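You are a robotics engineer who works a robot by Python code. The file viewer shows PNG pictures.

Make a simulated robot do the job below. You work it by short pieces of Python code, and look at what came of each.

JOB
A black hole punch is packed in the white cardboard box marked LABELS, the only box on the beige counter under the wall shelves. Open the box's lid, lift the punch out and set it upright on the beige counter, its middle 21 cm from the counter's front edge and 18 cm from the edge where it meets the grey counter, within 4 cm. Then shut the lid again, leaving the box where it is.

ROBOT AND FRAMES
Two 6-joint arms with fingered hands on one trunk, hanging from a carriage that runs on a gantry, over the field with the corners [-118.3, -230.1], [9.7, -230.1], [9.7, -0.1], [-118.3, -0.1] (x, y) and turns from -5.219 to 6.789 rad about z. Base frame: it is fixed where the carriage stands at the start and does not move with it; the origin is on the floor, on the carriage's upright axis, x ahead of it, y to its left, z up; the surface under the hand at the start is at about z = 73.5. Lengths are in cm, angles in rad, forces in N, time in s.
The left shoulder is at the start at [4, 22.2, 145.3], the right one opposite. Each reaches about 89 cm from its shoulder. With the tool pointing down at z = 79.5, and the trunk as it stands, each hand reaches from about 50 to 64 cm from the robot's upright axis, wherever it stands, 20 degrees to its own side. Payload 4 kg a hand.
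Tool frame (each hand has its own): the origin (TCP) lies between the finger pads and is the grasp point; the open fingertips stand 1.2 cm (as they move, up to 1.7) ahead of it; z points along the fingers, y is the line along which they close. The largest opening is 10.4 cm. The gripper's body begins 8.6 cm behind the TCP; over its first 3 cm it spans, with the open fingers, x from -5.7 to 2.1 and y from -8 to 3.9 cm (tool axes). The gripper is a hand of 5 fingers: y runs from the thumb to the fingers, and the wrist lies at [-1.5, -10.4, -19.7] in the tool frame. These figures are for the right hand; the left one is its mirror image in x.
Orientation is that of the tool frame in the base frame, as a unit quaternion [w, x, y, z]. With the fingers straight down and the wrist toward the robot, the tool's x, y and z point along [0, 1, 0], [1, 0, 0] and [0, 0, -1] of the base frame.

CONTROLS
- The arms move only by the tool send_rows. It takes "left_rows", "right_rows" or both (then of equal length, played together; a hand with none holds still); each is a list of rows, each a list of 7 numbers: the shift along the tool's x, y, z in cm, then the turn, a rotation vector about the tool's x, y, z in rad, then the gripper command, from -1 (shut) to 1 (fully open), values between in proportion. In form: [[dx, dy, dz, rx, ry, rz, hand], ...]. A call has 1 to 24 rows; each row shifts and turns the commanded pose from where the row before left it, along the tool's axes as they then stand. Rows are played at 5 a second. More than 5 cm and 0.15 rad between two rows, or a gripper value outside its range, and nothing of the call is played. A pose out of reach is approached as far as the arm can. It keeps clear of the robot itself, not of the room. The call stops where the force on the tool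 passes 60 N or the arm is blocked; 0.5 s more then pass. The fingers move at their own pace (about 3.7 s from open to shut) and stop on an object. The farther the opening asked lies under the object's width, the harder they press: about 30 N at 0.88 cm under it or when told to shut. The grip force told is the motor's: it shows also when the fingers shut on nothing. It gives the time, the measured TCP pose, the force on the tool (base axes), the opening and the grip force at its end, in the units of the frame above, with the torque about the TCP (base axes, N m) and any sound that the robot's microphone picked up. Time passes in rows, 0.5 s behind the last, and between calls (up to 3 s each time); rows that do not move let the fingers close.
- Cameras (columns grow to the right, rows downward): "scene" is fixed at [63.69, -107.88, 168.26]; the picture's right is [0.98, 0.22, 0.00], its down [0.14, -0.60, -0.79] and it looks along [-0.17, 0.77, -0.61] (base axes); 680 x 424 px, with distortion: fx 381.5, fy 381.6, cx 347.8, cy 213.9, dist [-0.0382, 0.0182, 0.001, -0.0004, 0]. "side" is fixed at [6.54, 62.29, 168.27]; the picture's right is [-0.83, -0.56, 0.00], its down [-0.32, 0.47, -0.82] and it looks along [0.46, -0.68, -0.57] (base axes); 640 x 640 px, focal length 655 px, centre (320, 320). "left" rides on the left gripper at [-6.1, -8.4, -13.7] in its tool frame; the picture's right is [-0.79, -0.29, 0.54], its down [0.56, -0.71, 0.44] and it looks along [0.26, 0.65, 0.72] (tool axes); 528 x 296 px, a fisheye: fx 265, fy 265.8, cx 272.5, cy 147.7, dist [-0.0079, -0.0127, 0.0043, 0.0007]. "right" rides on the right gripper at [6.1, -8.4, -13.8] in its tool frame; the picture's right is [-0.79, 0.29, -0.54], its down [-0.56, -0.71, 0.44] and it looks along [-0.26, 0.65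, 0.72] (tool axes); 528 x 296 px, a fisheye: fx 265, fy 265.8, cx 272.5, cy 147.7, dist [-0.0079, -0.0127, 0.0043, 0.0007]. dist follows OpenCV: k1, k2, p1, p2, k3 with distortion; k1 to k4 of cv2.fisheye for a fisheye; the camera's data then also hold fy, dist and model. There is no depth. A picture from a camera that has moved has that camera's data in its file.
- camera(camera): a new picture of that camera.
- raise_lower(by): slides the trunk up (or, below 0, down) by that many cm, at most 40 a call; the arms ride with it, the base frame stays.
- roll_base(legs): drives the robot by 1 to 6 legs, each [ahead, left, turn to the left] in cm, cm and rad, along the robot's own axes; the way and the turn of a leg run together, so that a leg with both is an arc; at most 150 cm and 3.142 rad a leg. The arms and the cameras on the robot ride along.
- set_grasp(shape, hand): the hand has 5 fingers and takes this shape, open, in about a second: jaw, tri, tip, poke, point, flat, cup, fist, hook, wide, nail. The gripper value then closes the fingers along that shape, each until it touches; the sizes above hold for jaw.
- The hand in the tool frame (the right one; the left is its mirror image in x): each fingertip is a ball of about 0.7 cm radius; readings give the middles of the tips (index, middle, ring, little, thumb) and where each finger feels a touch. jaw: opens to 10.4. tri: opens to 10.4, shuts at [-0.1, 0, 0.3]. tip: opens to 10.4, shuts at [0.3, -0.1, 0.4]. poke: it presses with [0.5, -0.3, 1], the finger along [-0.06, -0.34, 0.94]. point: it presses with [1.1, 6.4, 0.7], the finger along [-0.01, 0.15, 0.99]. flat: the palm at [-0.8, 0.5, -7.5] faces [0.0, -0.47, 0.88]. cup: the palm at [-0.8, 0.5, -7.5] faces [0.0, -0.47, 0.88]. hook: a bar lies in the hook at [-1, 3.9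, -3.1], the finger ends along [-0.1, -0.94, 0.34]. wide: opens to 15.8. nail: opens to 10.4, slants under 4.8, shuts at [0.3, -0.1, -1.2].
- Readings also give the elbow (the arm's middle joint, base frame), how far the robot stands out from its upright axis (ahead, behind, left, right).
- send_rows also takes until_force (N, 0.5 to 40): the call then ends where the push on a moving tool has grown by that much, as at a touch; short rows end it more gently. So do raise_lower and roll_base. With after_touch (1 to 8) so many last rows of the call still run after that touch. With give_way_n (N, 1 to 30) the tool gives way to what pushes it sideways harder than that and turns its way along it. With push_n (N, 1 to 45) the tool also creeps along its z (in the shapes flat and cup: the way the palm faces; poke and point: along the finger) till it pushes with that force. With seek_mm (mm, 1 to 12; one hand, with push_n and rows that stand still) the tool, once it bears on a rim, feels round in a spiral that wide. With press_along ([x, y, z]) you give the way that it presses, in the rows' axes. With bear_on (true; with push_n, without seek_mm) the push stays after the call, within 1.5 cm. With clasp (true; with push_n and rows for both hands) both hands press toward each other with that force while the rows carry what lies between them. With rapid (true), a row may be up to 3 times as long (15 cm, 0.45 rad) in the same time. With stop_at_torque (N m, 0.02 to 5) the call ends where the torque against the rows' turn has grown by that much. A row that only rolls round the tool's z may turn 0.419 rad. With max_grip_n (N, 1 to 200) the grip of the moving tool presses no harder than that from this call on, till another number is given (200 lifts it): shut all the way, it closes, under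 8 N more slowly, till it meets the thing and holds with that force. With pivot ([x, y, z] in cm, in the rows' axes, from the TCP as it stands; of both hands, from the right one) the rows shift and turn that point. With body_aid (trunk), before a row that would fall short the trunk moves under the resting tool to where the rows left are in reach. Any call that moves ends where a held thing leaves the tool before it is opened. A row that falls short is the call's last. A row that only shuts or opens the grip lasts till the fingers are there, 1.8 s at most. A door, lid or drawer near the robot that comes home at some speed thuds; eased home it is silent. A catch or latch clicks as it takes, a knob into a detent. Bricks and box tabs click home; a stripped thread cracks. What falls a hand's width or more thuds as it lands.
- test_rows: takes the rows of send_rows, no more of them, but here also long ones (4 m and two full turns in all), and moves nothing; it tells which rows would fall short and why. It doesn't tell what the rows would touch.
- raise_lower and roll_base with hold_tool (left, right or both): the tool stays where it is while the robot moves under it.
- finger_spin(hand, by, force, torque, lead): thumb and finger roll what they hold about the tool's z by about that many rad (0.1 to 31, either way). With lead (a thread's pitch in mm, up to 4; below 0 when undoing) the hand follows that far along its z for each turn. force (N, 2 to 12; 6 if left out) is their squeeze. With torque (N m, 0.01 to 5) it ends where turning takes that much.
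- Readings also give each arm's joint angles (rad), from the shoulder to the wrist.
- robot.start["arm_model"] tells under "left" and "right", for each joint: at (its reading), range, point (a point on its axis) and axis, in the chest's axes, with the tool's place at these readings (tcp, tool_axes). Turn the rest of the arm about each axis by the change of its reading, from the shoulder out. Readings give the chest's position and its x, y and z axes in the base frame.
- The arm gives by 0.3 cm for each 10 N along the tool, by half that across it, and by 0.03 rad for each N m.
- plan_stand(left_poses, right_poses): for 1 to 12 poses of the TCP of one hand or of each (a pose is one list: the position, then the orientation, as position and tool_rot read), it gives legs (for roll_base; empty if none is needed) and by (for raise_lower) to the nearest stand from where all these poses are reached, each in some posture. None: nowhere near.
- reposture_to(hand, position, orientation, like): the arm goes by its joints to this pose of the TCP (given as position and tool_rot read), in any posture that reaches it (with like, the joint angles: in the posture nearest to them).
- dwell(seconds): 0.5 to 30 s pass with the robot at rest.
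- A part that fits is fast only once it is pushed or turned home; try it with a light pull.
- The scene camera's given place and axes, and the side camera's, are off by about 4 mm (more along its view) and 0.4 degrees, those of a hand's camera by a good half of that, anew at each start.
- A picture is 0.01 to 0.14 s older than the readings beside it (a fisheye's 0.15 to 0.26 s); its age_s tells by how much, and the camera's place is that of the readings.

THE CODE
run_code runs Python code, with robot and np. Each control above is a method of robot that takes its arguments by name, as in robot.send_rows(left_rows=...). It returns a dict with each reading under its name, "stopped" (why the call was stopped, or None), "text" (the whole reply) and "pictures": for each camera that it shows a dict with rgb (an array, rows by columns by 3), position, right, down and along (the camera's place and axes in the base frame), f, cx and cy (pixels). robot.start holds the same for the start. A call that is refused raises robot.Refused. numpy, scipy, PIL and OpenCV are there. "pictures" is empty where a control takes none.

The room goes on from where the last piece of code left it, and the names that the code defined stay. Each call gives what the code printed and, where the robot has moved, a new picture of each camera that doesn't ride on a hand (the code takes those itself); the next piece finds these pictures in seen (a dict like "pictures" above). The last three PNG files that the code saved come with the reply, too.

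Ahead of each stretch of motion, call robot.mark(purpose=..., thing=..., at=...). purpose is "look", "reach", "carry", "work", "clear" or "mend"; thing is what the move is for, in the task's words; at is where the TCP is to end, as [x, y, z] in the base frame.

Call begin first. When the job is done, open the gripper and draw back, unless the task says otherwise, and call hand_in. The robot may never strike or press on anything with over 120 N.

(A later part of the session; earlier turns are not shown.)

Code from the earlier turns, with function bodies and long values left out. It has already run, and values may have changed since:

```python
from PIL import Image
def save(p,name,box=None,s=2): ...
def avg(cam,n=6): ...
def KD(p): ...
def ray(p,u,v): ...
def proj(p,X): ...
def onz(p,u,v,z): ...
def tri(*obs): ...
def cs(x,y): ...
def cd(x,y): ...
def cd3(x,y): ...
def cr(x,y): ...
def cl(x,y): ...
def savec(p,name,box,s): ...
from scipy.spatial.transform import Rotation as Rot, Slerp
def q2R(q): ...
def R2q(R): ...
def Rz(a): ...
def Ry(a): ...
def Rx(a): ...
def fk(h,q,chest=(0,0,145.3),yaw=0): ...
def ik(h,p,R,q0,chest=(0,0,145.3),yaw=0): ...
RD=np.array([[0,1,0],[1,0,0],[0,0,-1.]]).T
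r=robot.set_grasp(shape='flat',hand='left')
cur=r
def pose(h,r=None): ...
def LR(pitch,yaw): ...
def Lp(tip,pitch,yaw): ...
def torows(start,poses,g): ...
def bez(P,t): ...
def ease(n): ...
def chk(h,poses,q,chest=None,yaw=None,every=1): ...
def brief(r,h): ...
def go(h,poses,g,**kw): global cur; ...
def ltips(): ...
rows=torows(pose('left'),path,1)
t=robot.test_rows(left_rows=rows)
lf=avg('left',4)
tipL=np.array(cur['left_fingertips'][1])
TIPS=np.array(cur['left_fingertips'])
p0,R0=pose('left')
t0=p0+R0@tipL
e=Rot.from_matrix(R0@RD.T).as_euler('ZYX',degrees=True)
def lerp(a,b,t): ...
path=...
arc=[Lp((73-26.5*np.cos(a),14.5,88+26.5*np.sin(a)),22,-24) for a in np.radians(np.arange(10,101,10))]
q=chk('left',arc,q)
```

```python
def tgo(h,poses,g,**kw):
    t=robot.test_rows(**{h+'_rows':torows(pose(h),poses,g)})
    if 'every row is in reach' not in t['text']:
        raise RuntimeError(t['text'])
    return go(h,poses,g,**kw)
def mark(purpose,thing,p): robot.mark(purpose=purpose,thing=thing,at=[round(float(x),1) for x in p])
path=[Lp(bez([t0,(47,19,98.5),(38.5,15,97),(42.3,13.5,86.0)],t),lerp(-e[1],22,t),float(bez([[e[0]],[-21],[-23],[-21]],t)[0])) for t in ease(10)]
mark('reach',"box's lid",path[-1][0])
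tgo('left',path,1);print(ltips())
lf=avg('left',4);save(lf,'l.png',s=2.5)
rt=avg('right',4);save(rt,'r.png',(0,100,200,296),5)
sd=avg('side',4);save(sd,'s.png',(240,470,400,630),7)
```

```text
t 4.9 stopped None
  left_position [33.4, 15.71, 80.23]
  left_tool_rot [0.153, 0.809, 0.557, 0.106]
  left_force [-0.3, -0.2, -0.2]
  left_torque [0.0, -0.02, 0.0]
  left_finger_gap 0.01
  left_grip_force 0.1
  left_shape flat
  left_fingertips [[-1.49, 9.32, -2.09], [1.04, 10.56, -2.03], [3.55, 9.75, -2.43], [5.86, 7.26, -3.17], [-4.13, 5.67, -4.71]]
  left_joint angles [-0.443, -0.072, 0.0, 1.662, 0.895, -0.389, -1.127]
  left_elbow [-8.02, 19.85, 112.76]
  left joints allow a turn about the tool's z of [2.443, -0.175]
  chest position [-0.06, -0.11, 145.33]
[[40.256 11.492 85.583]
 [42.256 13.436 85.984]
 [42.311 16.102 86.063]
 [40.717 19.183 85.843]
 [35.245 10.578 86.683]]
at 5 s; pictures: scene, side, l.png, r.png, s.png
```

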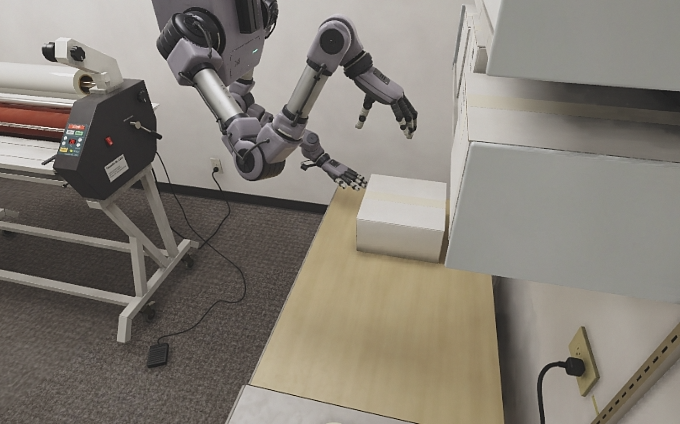

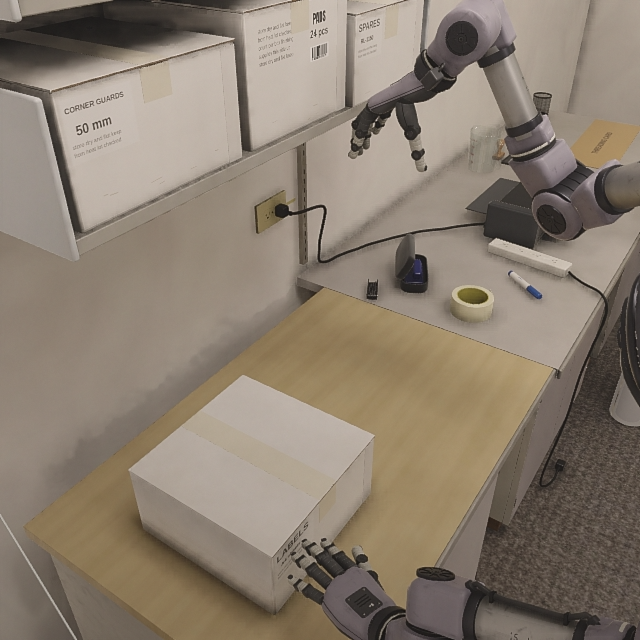

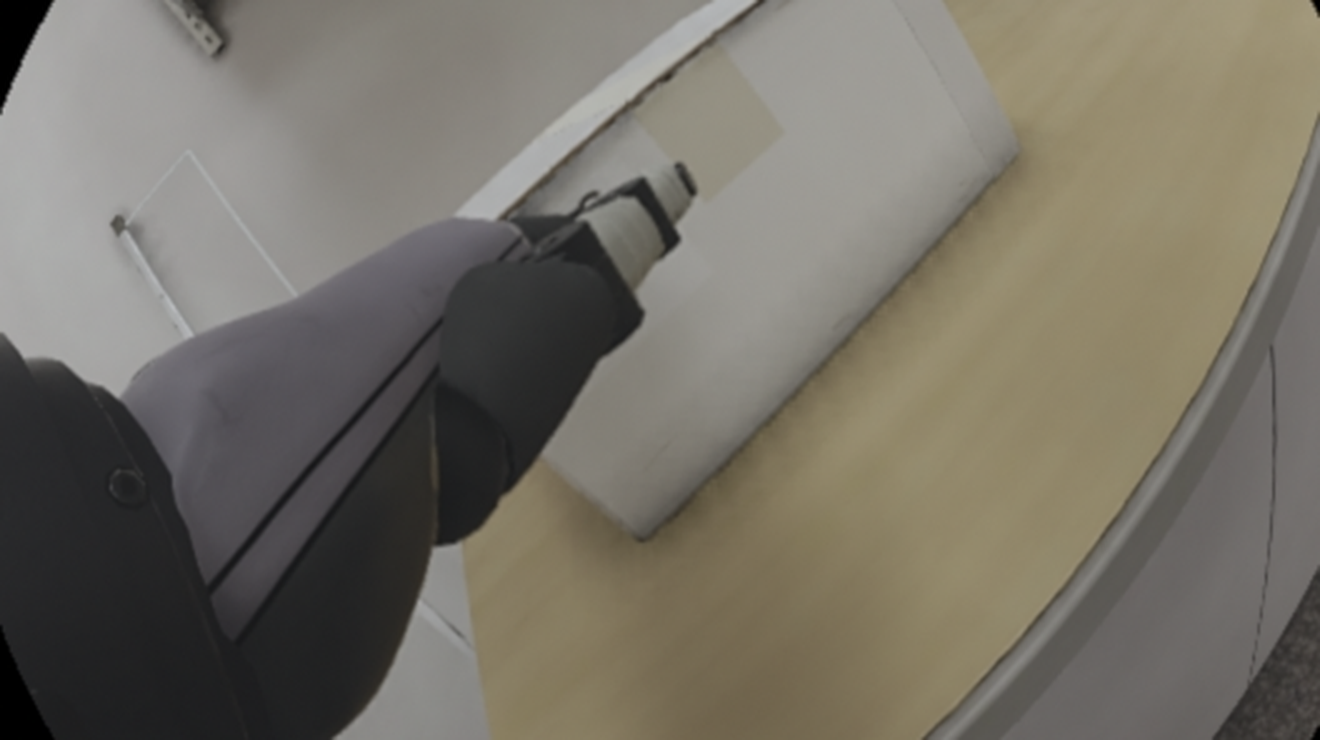

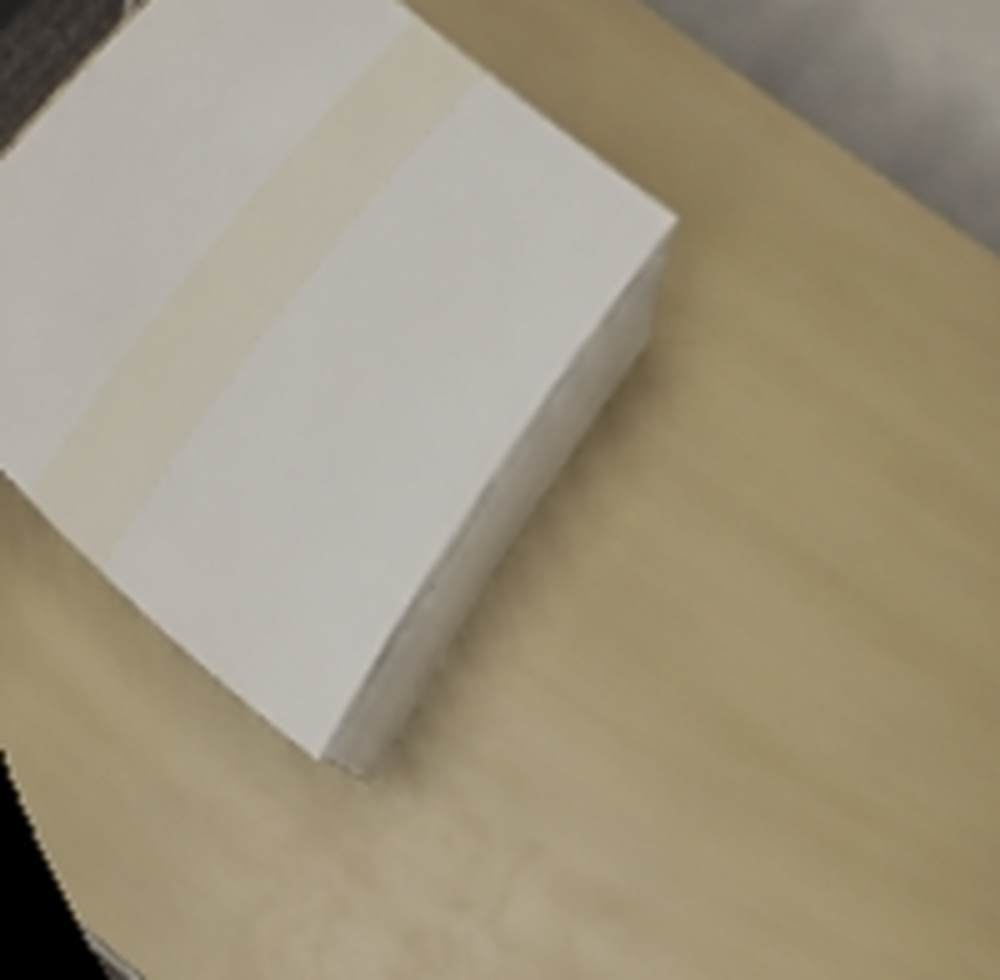

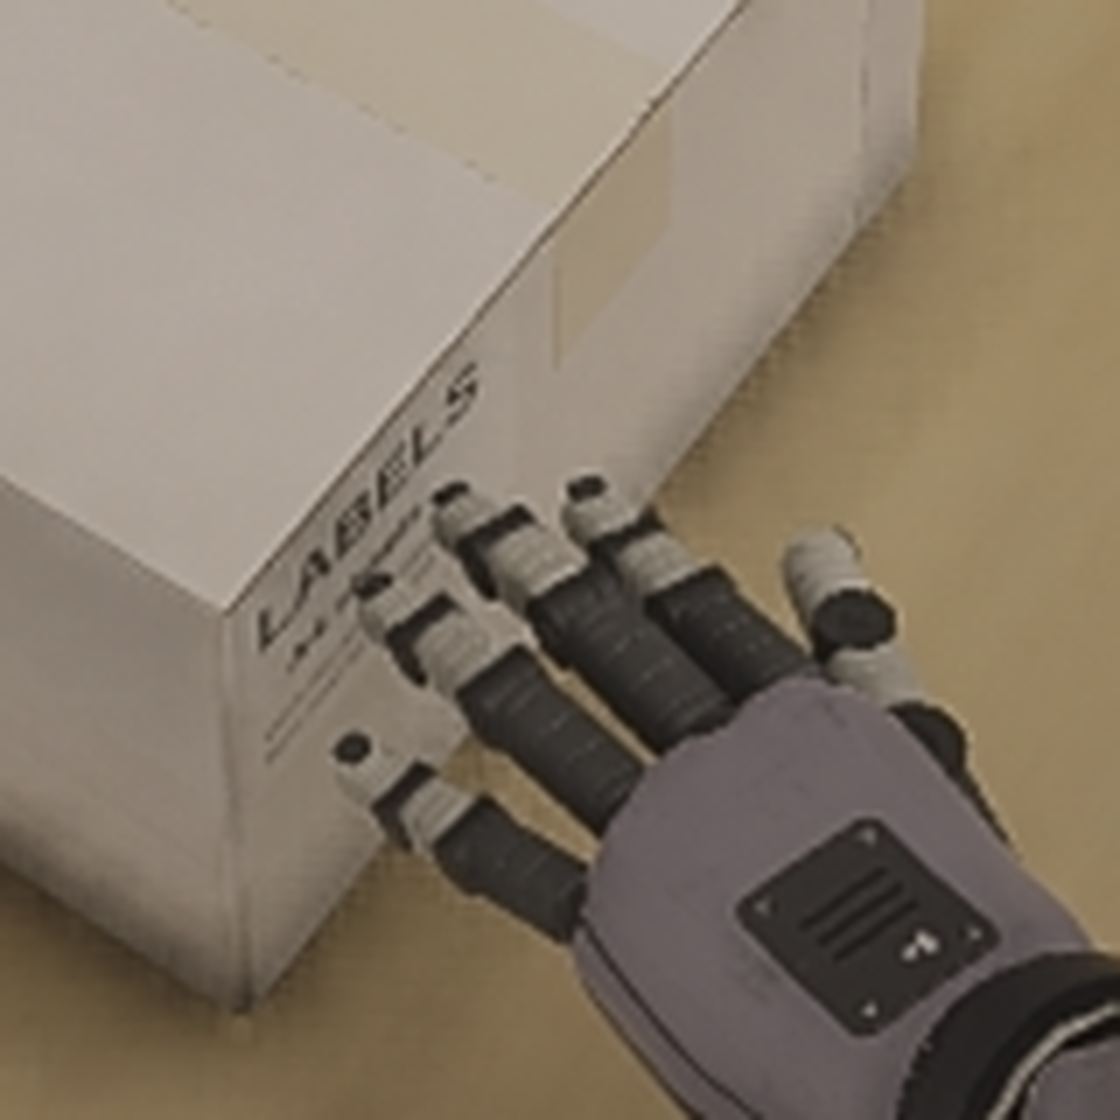

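```python
def onx(p,u,v,x):
    o,d=ray(p,u,v); return o+d*(x-o[0])/d[0]
print('edge',onx(*cl(545,178),44.1),onx(*cl(745,12),44.1),'bot',onz(*cl(648,539),73.5),onz(*cl(1019,155),73.5))
xs=[42.7,43.05,43.3,43.45,43.55,43.65,43.75,43.85,43.95]
path=[Lp((x,13.45,min(86.6,86+(x-42.26)*.6)),22,-21) for x in xs]
mark('reach',"box's lid",path[-1][0])
tgo('left',path,1,until_force=1.5);print(cur['text']);print(ltips())
sd=avg('side',4);save(sd,'s.png',(240,470,400,630),7)
```

```text
edge [44.1   11.643 87.711] [44.1    0.941 87.738] bot [43.88  18.886 73.5  ] [43.82  -8.277 73.5  ]
t 6.5 stopped stopped in row 6 (left hand): the force on the tool changed by as much as was asked; the commanded pose now lies on the row's line, as far along as the tool got
  left_position [34.58, 15.64, 80.81]
  left_tool_rot [0.16, 0.808, 0.556, 0.108]
  left_force [-0.4, 0.7, -0.5]
  left_torque [0.03, -0.06, -0.01]
  left_finger_gap 0.01
  left_grip_force 0.0
  left_shape flat
  left_fingertips [[-1.49, 9.32, -2.09], [1.0, 10.56, -1.93], [3.55, 9.75, -2.43], [5.86, 7.26, -3.17], [-4.13, 5.67, -4.71]]
  left_touch [None, [1.33, 11.38, -1.8], None, None, None]
  left_joint angles [-0.424, -0.07, 0.0, 1.663, 0.89, -0.396, -1.114]
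  left_elbow [-7.46, 19.88, 112.79]
  left joints allow a turn about the tool's z of [2.443, -0.175]
  chest position [-0.06, -0.12, 145.32]
  stopped in row 6 (left hand) the force on the tool changed by as much as was asked; the commanded pose now lies on the row's line, as far along as the tool got
time: 6.5
left_position: [34.58, 15.64, 80.81]
left_tool_rot: [0.16, 0.808, 0.556, 0.108]
left_force: [-0.4, 0.7, -0.5]
left_torque: [0.03, -0.06, -0.01]
left_finger_gap: 0.01
left_grip_force: 0.0
left_shape: flat
left_fingertips: [[-1.49, 9.32, -2.09], [1.0, 10.56, -1.93], [3.55, 9.75, -2.43], [5.86, 7.26, -3.17], [-4.13, 5.67, -4.71]]
left_touch: [-, [1.33, 11.38, -1.8], -, -, -]
left_joint angles: [-0.424, -0.07, 0.0, 1.663, 0.89, -0.396, -1.114]
left_elbow: [-7.46, 19.88, 112.79]
right_position: [53.92, -26.6, 130.16]
right_tool_rot: [0.0, 0.707, 0.707, 0.0]
right_force: [0.5, 0.2, -0.1]
right_torque: [-0.03, -0.01, -0.01]
right_finger_gap: 10.35
right_grip_force: 0.0
right_shape: jaw
right_fingertips: [[1.09, 5.75, 0.4], [-1.0, 5.91, 0.44], [-3.12, 5.83, 0.0], [-5.49, 5.53, -1.85], [-0.04, -5.87, 0.21]]
right_joint angles: [0.75, 0.469, 0.0, 1.927, -2.627, 1.99, -2.969]
right_elbow: [27.21, -37.91, 124.96]
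left joints allow a turn about the tool's z of: [2.443, -0.175]
trunk travel left (down, up): [-62.6, 17.4]
robot x, y, heading: [-0.23, -0.04, 0.004]
stands out: [61.4, 13.7, 29.1, 44.7]
chest position: [-0.06, -0.12, 145.32]
chest axes: [[1.0, 0.0, -0.0001], [0.0, 1.0, 0.0], [0.0001, 0.0, 1.0]]
stopped in row 6 (left hand): the force on the tool changed by as much as was asked; the commanded pose now lies on the row's line, as far along as the tool got
[[41.367 11.462 86.281]
 [43.387 13.356 86.594]
 [43.423 16.074 86.741]
 [41.836 19.155 86.475]
 [36.343 10.565 87.331]]
at 7 s; pictures: scene, side, s.png
```

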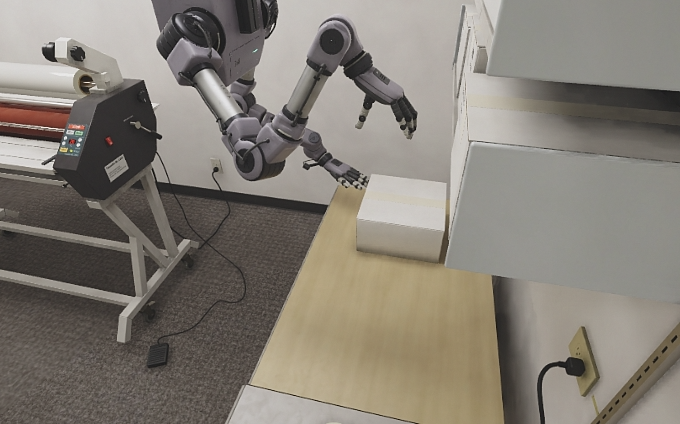

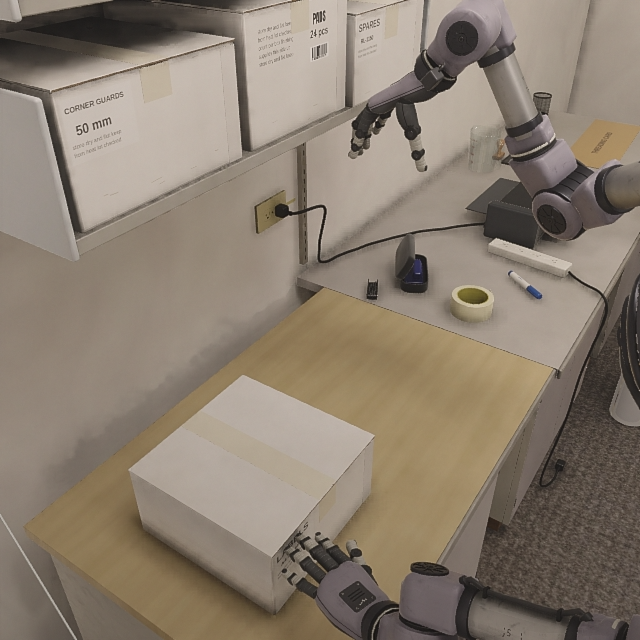

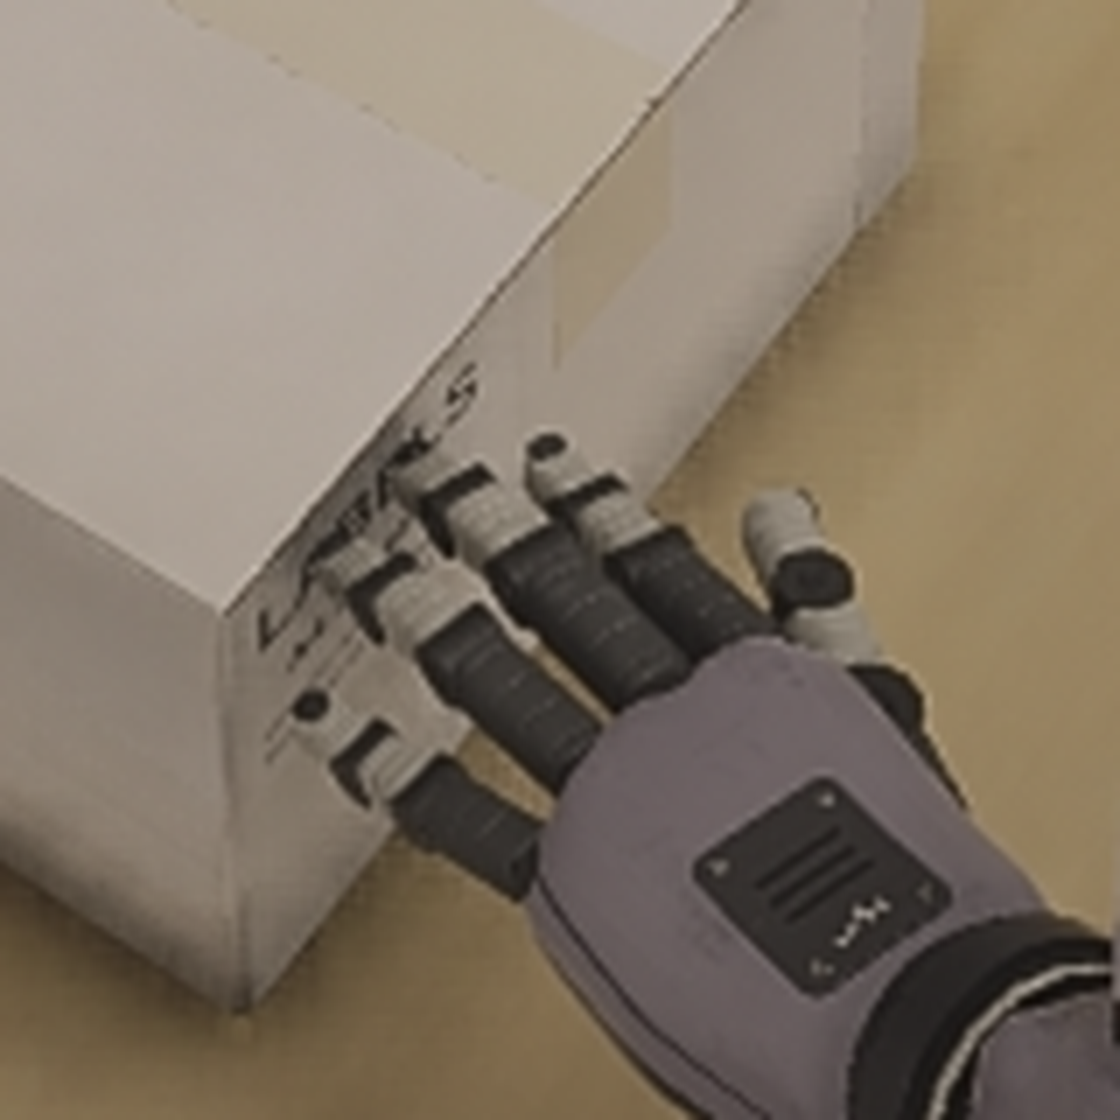

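```python
p0,R0=pose('left');t0=p0+R0@tipL;print(t0)
path=[(p0+np.array([dx,0,dz]),R0) for dx,dz in [(0,.35),(0,.7),(0.02,1.1),(0.08,1.55),(0.2,2.0),(0.45,2.5),(0.85,3.0)]]
mark('work',"box's lid",path[-1][0])
tgo('left',path,1,until_force=8);print(ltips())
sd=avg('side',4);save(sd,'s.png',(240,410,400,630),5)
lf=avg('left',4);save(lf,'l.png',s=2.5)
```

```text
[43.366 13.407 86.687]
t 8.5 stopped None
  left_position [35.3, 15.48, 83.69]
  left_tool_rot [0.16, 0.809, 0.556, 0.106]
  left_force [-0.2, 0.2, 0.0]
  left_torque [0.04, 0.03, 0.01]
  left_finger_gap 0.01
  left_grip_force 0.0
  left_shape flat
  left_fingertips [[-1.49, 9.32, -2.09], [1.0, 10.56, -1.93], [3.55, 9.75, -2.43], [5.86, 7.26, -3.17], [-4.13, 5.67, -4.71]]
  left_joint angles [-0.443, -0.099, 0.0, 1.765, 0.735, -0.459, -0.976]
  left_elbow [-8.08, 18.46, 113.3]
  left joints allow a turn about the tool's z of [2.443, -0.175]
  chest position [-0.07, -0.12, 145.33]
[[42.099 11.301 89.145]
 [44.123 13.192 89.448]
 [44.164 15.909 89.59 ]
 [42.582 18.993 89.323]
 [37.076 10.414 90.215]]
at 9 s; pictures: scene, side, s.png, l.png
```

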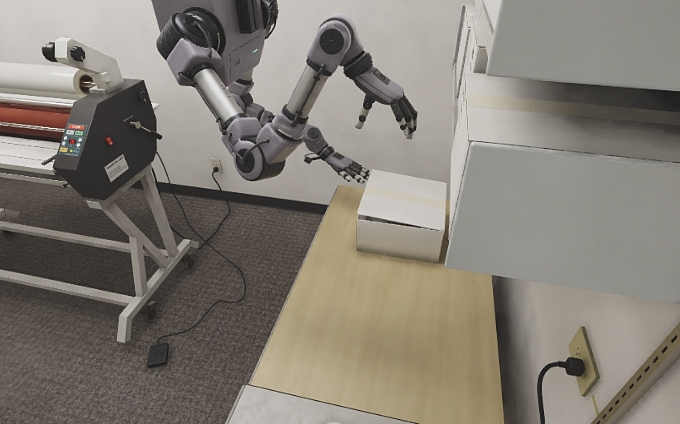

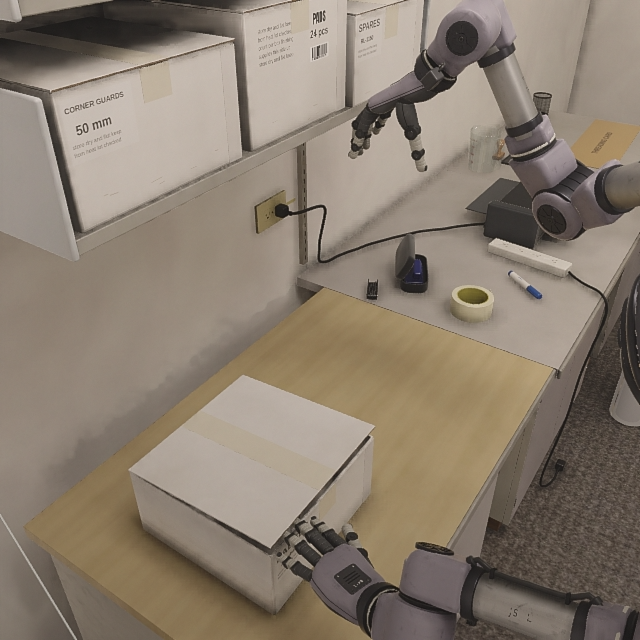

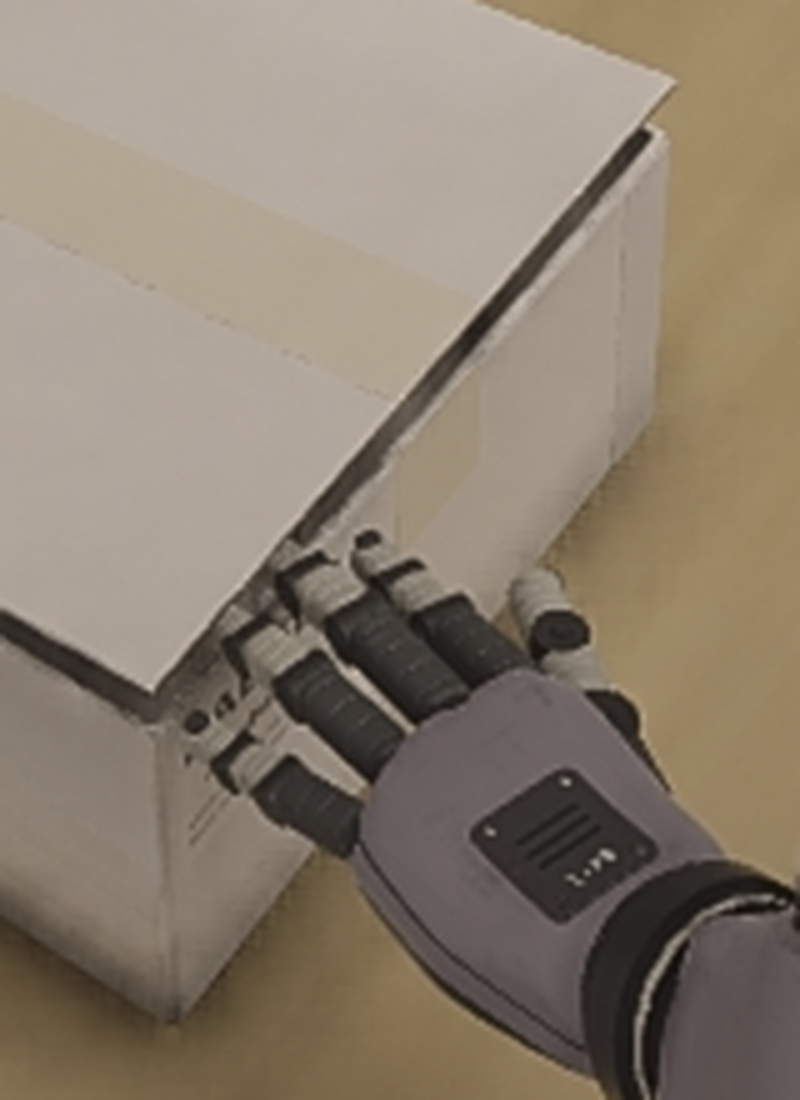

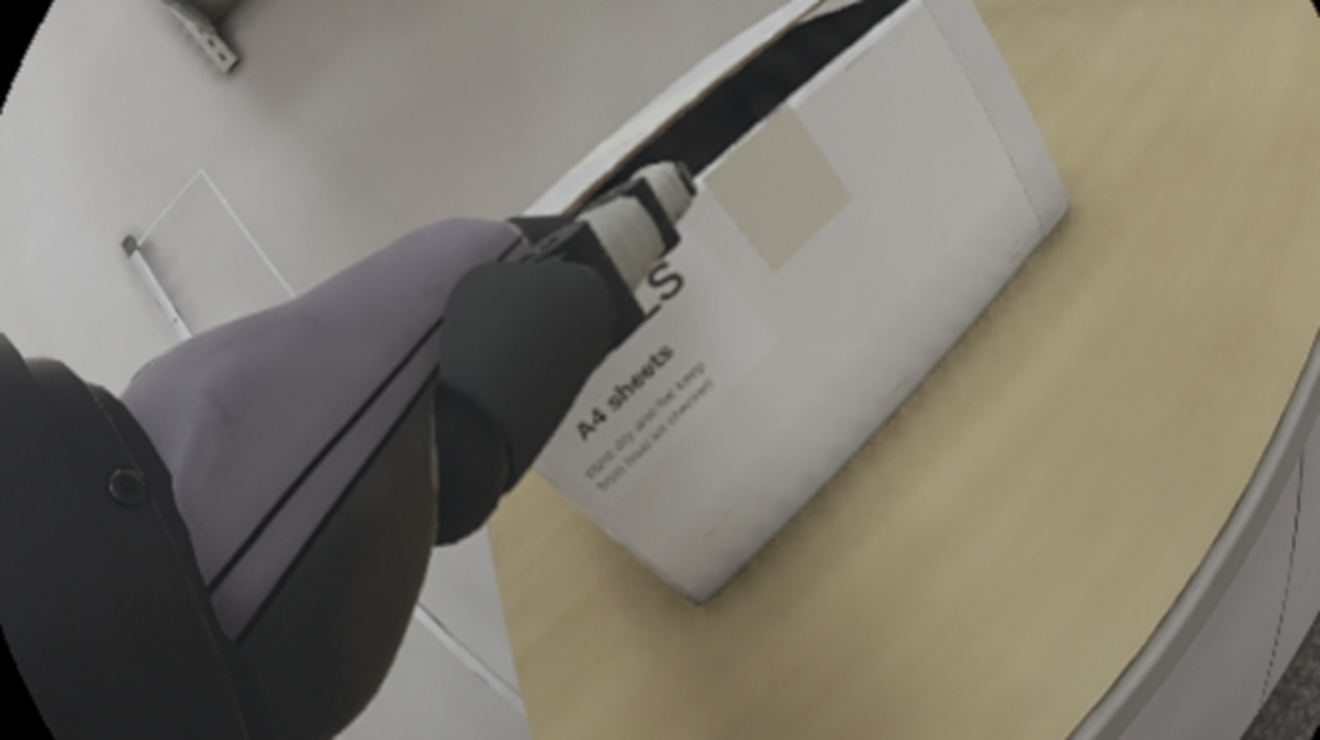

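```python
H=np.array([73.0,88.0])
def arcp(a,r=26.5,y=14.5,pit=22,yw=-23):
    a=np.radians(a);return Lp((H[0]-r*np.cos(a),y,H[1]+r*np.sin(a)),pit,yw)
spec=[(4.2,28.3),(6,27.5),(9,26.9),(13,26.5),(18,26.4),(24,26.4),(30,26.4),(36,26.4),(42,26.4),(48,26.4),(54,26.4),(60,26.4),(66,26.4),(71,26.4),(75,26.4),(78,26.4),(80,26.4),(81,26.4)]
path=[arcp(a,r_,lerp(13.3,14.5,min(1,a/30)),22,lerp(-21,-23,min(1,a/30))) for a,r_ in spec]
mark('work',"box's lid",path[-1][0])
tgo('left',path,1);print(ltips())
sd=avg('side',6);save(sd,'s.png',(100,260,400,630),3)
lf=avg('left',6);save(lf,'l.png',s=2.5)
rt=avg('right',6);save(rt,'r.png',(0,0,240,296),4)
```

```text
t 12.5 stopped None
  left_position [60.11, 17.09, 108.57]
  left_tool_rot [0.159, 0.819, 0.54, 0.109]
  left_force [-1.0, 0.1, -0.4]
  left_torque [0.0, -0.01, -0.01]
  left_finger_gap 0.01
  left_grip_force 0.0
  left_shape flat
  left_fingertips [[-1.49, 9.32, -2.09], [1.0, 10.56, -1.93], [3.55, 9.75, -2.43], [5.86, 7.26, -3.17], [-4.13, 5.67, -4.71]]
  left_joint angles [0.248, -0.093, 0.0, 1.824, 0.305, -1.114, -0.424]
  left_elbow [15.36, 19.0, 112.7]
  left joints allow a turn about the tool's z of [1.745, -0.175]
  chest position [-0.05, -0.11, 145.32]
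[[ 66.717  12.608 114.021]
 [ 68.805  14.421 114.359]
 [ 68.943  17.134 114.532]
 [ 67.474  20.275 114.291]
 [ 61.658  11.89  115.047]]
at 12 s; pictures: scene, side, s.png, l.png, r.png
```

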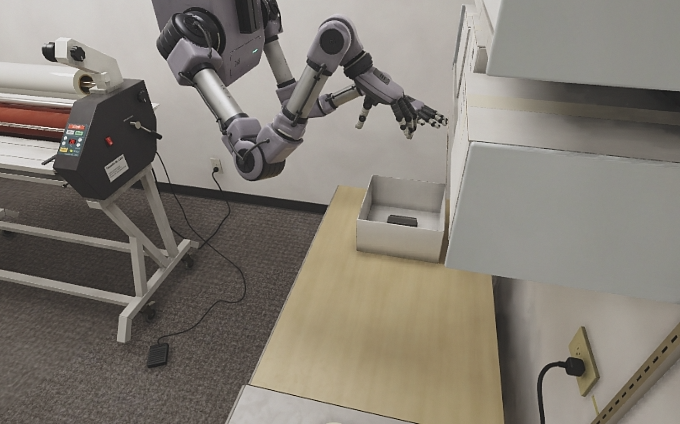

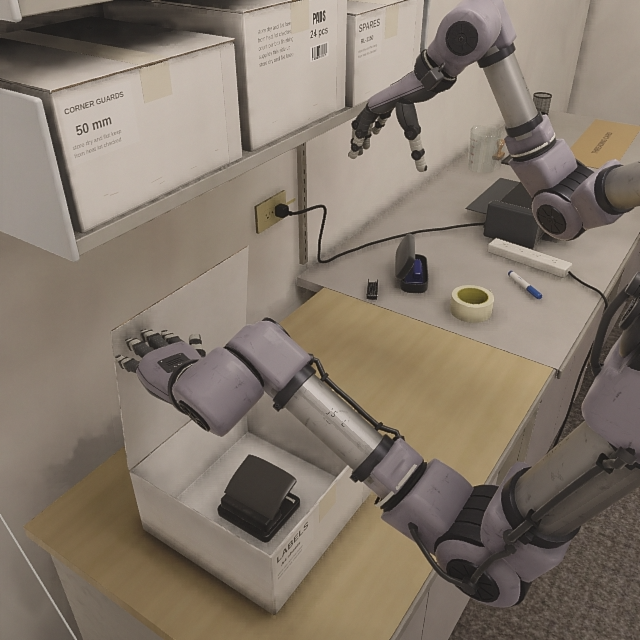

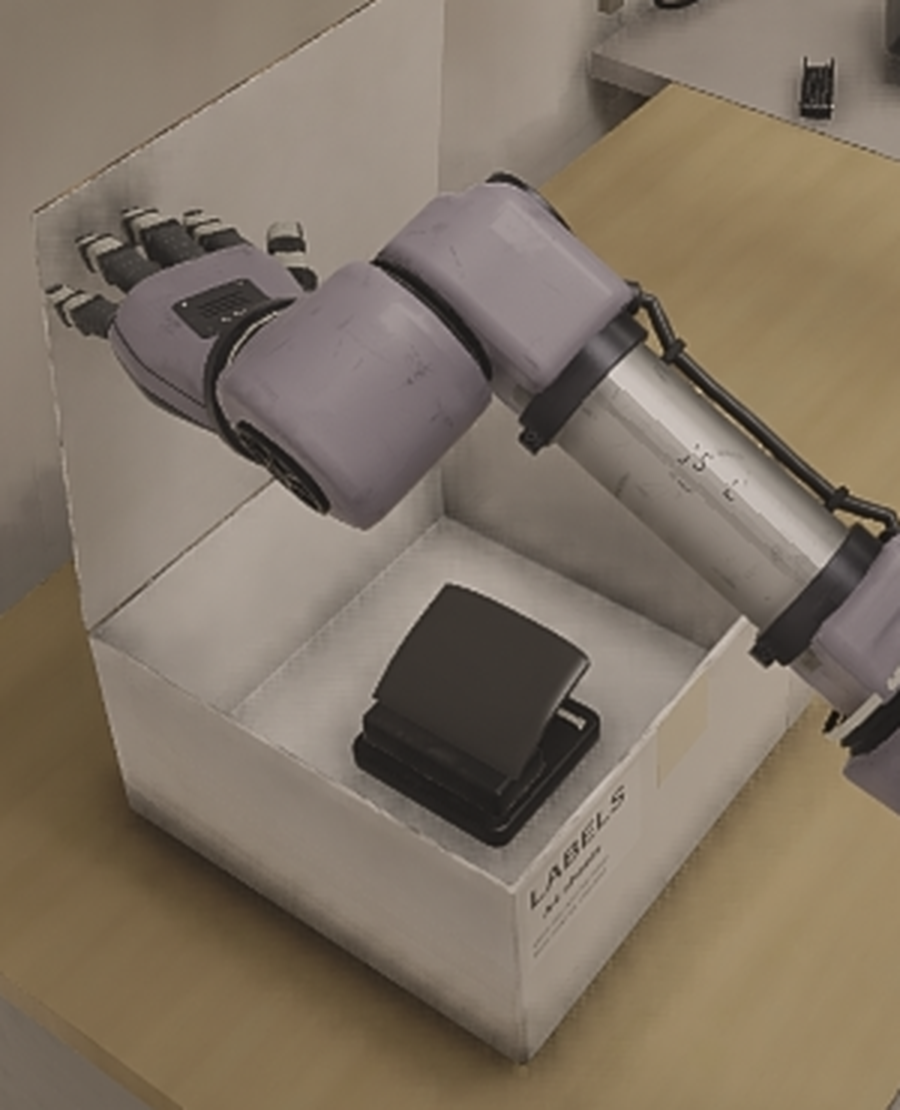

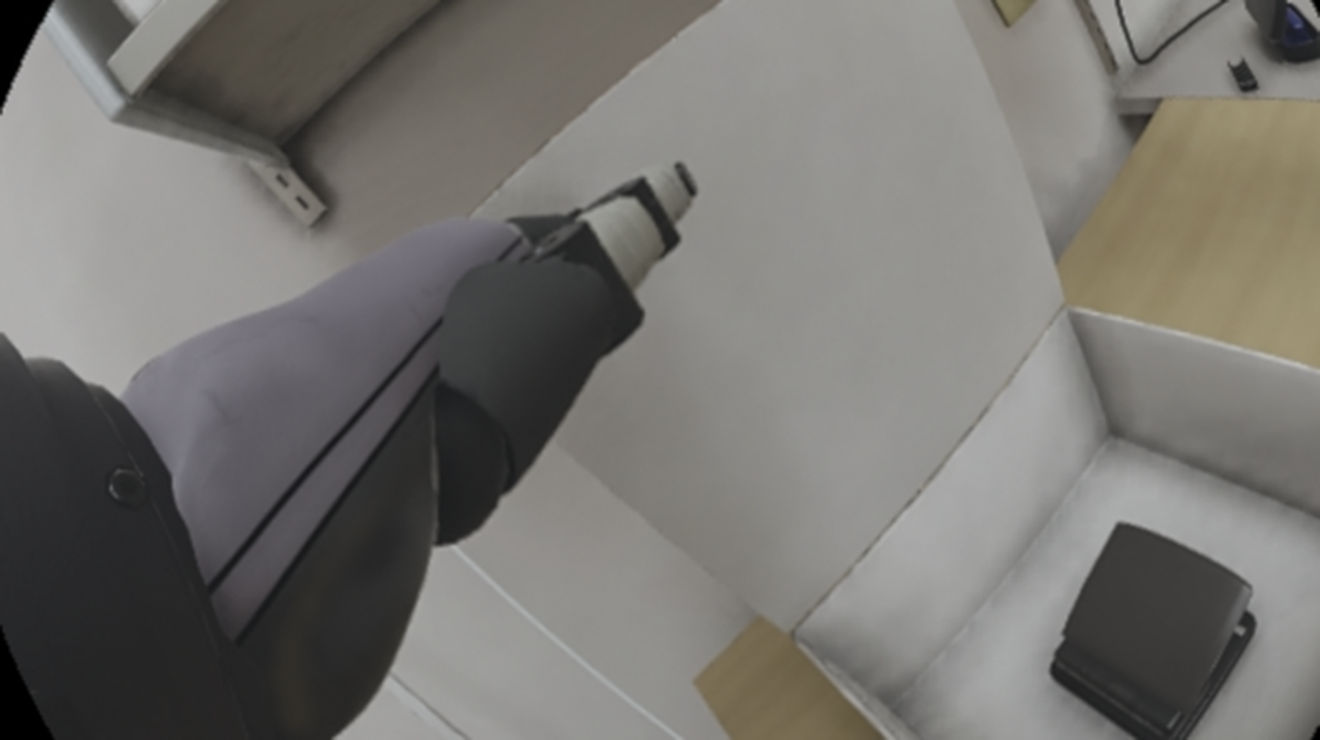

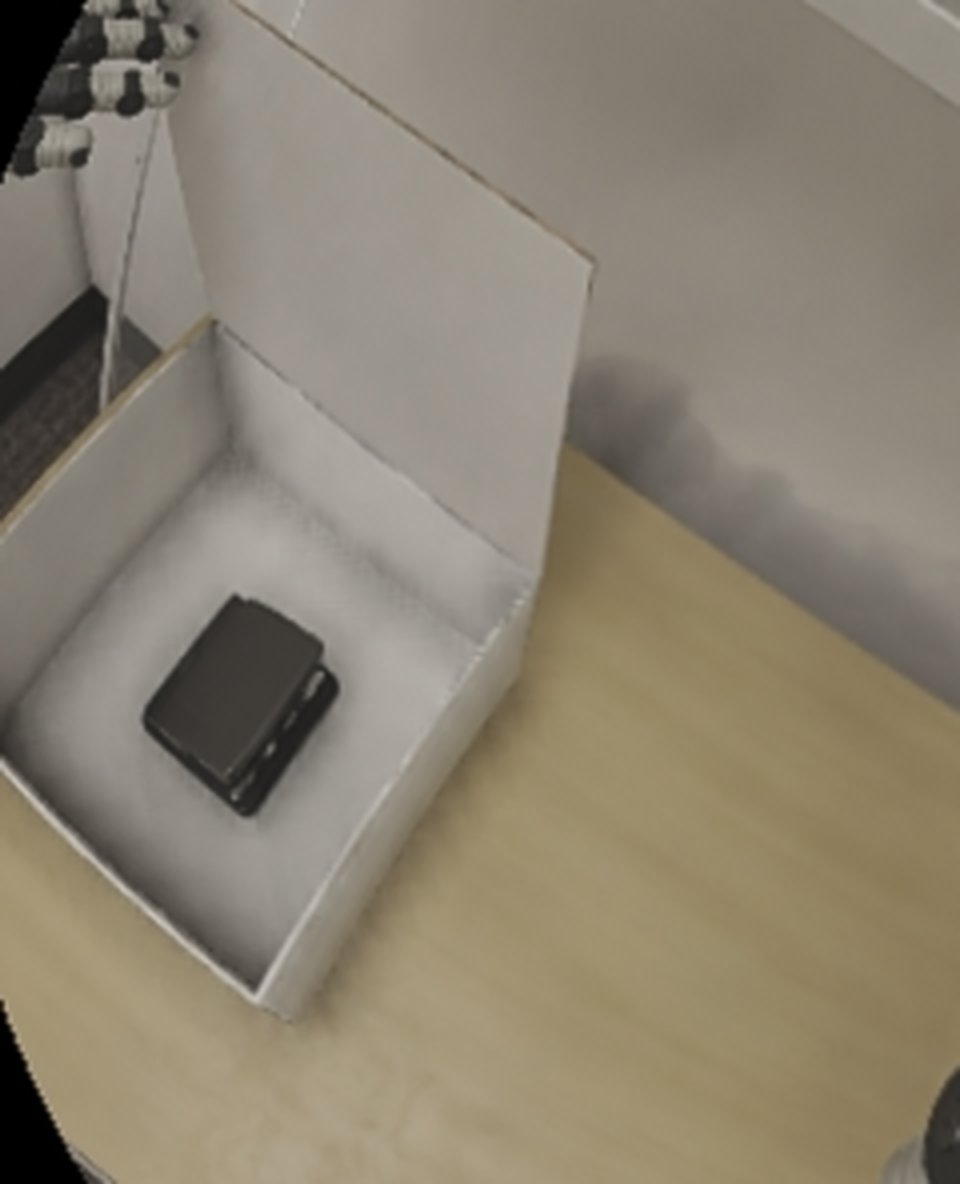

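```python
S1={c:avg(c,14) for c in ['scene','side','left','right']}
sc,sd,lf,rt=[S1[c] for c in ['scene','side','left','right']]
def saveg(p,name,box,s,hi=110):
    a=np.asarray(p['rgb'],float)[box[1]:box[3],box[0]:box[2]]
    a=np.clip(a/hi,0,1)**0.9*255
    Image.fromarray(a.astype(np.uint8)).resize((int(a.shape[1]*s),int(a.shape[0]*s)),Image.BICUBIC).save(name)
saveg(sd,'a.png',(210,445,310,550),10,130)
saveg(lf,'b.png',(410,200,510,296),10,130)
saveg(rt,'c.png',(25,140,95,210),14,130)
```

```text
at 12 s; pictures: a.png, b.png, c.png
```

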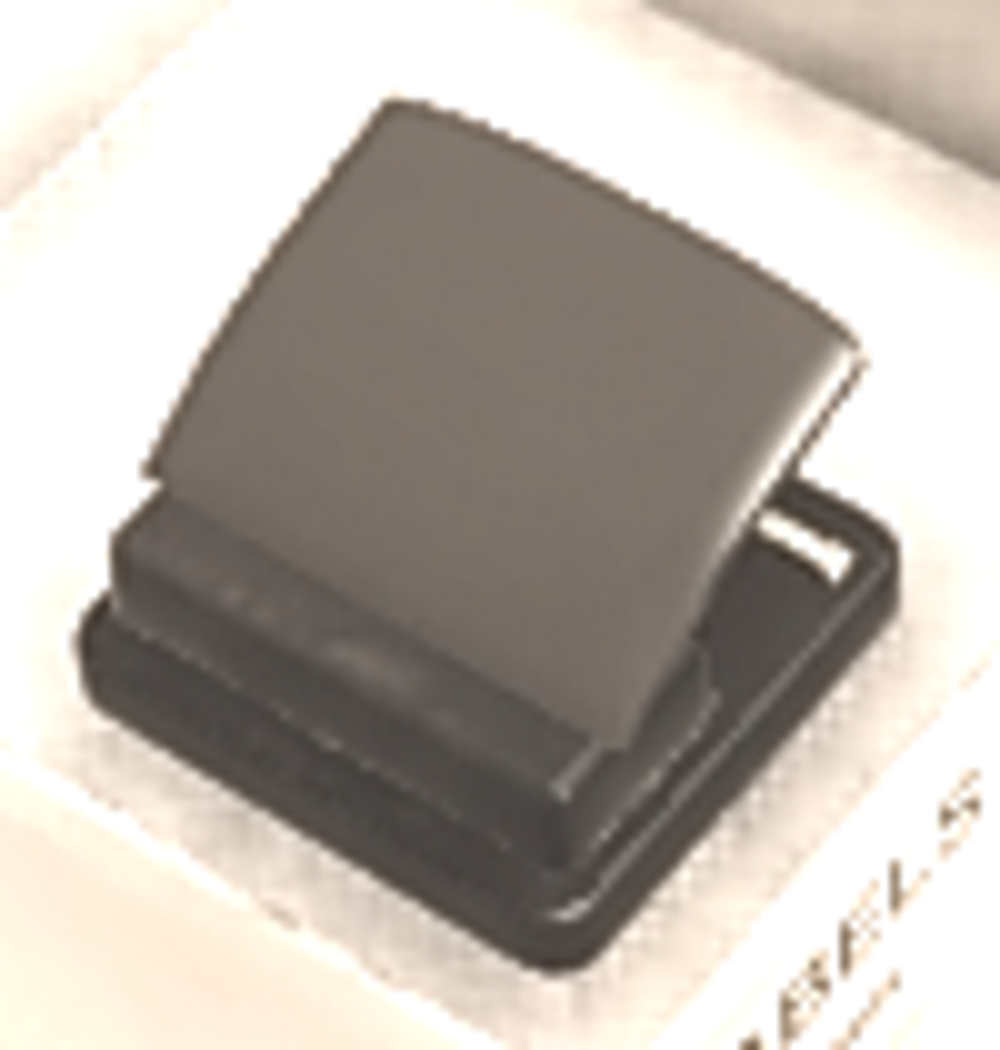

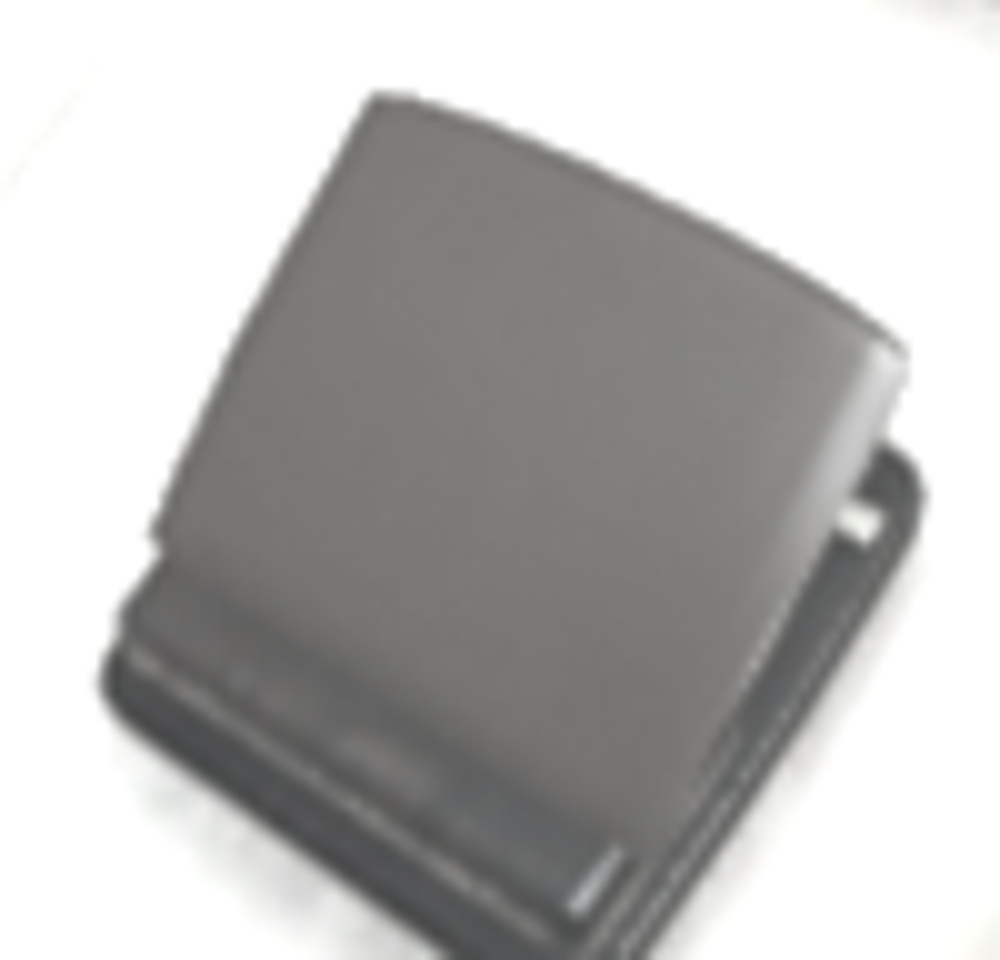

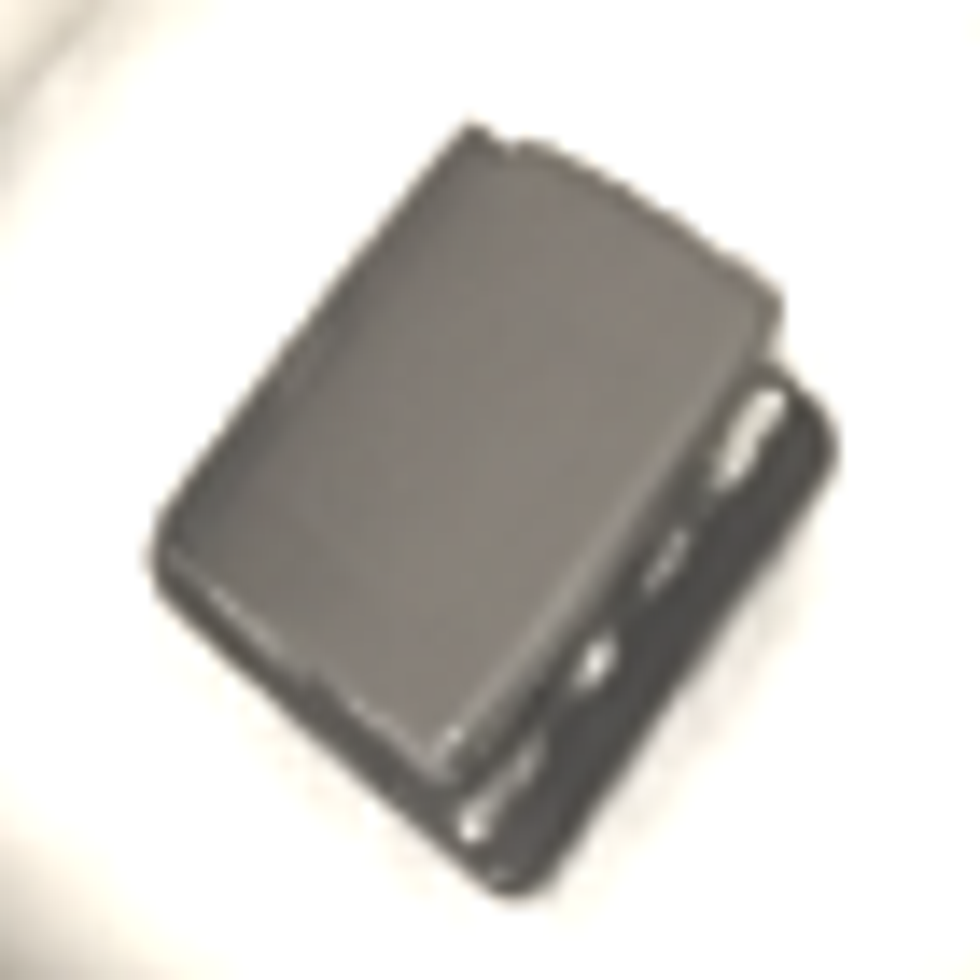

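```python
A=lambda x,y:(sd,210+x/10-.5,445+y/10-.5)
B=lambda x,y:(lf,410+x/10-.5,200+y/10-.5)
C=lambda x,y:(rt,25+x/14-.5,140+y/14-.5)
print('lever top back',tri(A(390,100),B(378,95),C(782,300)))
print('lever top front',tri(A(862,352),B(906,352),C(440,772)))
print('lever low back',tri(A(145,470),B(152,535),C(520,143)))
print('white front end',tri(A(840,567),B(872,527),C(470,832)))
print('head corner front',tri(A(562,797),B(576,912),C(170,550)))
print('head corner back',tri(A(115,545),B(122,610),C(470,122)))
print('floor corner',tri((sd,100+443/3-.5,260+517/3-.5),cl(1112,436)))
for z in (73.9,):
  print([onz(*A(*u),z).round(2) for u in [(90,705),(530,970),(585,965),(897,615)]])
  print([onz(*C(*u),z).round(2) for u in [(545,890),(835,465)]])
  print([onz(*B(*u),z).round(2) for u in [(115,720),(440,955),(650,955),(920,525)]])
for u in [(560,920),(880,575)]: print(onx(*A(*u),53.3))
for u in [(570,870),(715,700),(700,640),(625,745),(710,590),(800,470)]: print(onx(*A(*u),53.8))
print('lid tip',tri((sd,100+33/3,260+213/3),(sd,100+33/3,260+213/3+.001)) if 0 else '', tri((sd,248,246),(rt,595/4,262/4)))
print('shelf corner',tri((sd,75,260),cl(115,122)), tri((sd,78,251),cl(135,92)))
saveg(sc,'a.png',(375,200,435,240),16,150)
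```

```text
lever top back (array([63.83,  0.73, 80.71]), [0.24, 0.47, 0.7])
lever top front (array([53.39,  0.66, 80.67]), [0.2, 0.59, 0.78])
lever low back (array([63.71,  7.93, 77.85]), [0.22, 0.53, 0.74])
white front end (array([53.5 ,  1.26, 75.53]), [0.26, 0.55, 0.81])
head corner front (array([53.66,  8.89, 77.12]), [0.28, 0.68, 0.96])
head corner back (array([63.43,  9.17, 77.41]), [0.16, 0.56, 0.68])
floor corner (array([73.47, -9.38, 72.97]), [0.06, 0.06])
[array([63.75, 10.17, 73.9 ]), array([53.89, 10.13, 73.9 ]), array([53.18,  9.53, 73.9 ]), array([53.11,  0.54, 73.9 ])]
[array([52.95, -0.3 , 73.9 ]), array([63.09, -0.21, 73.9 ])]
[array([64.31, 10.14, 73.9 ]), array([56.55, 10.17, 73.9 ]), array([53.45,  8.34, 73.9 ]), array([53.59,  0.31, 73.9 ])]
[53.3    9.934 75.465]
[53.3    0.763 75.08 ]
[53.8    9.026 75.431]
[53.8    4.94  75.631]
[53.8    5.259 77.542]
[53.8    7.397 76.999]
[53.8    4.92  78.501]
[53.8    2.306 79.03 ]
lid tip  (array([ 69.44,  -9.51, 116.8 ]), [0.32, 0.32])
shelf corner (array([ 68.84,  22.62, 129.64]), [0.1, 0.1]) (array([ 69.53,  21.51, 130.13]), [0.1, 0.1])
at 12 s; pictures: a.png
```

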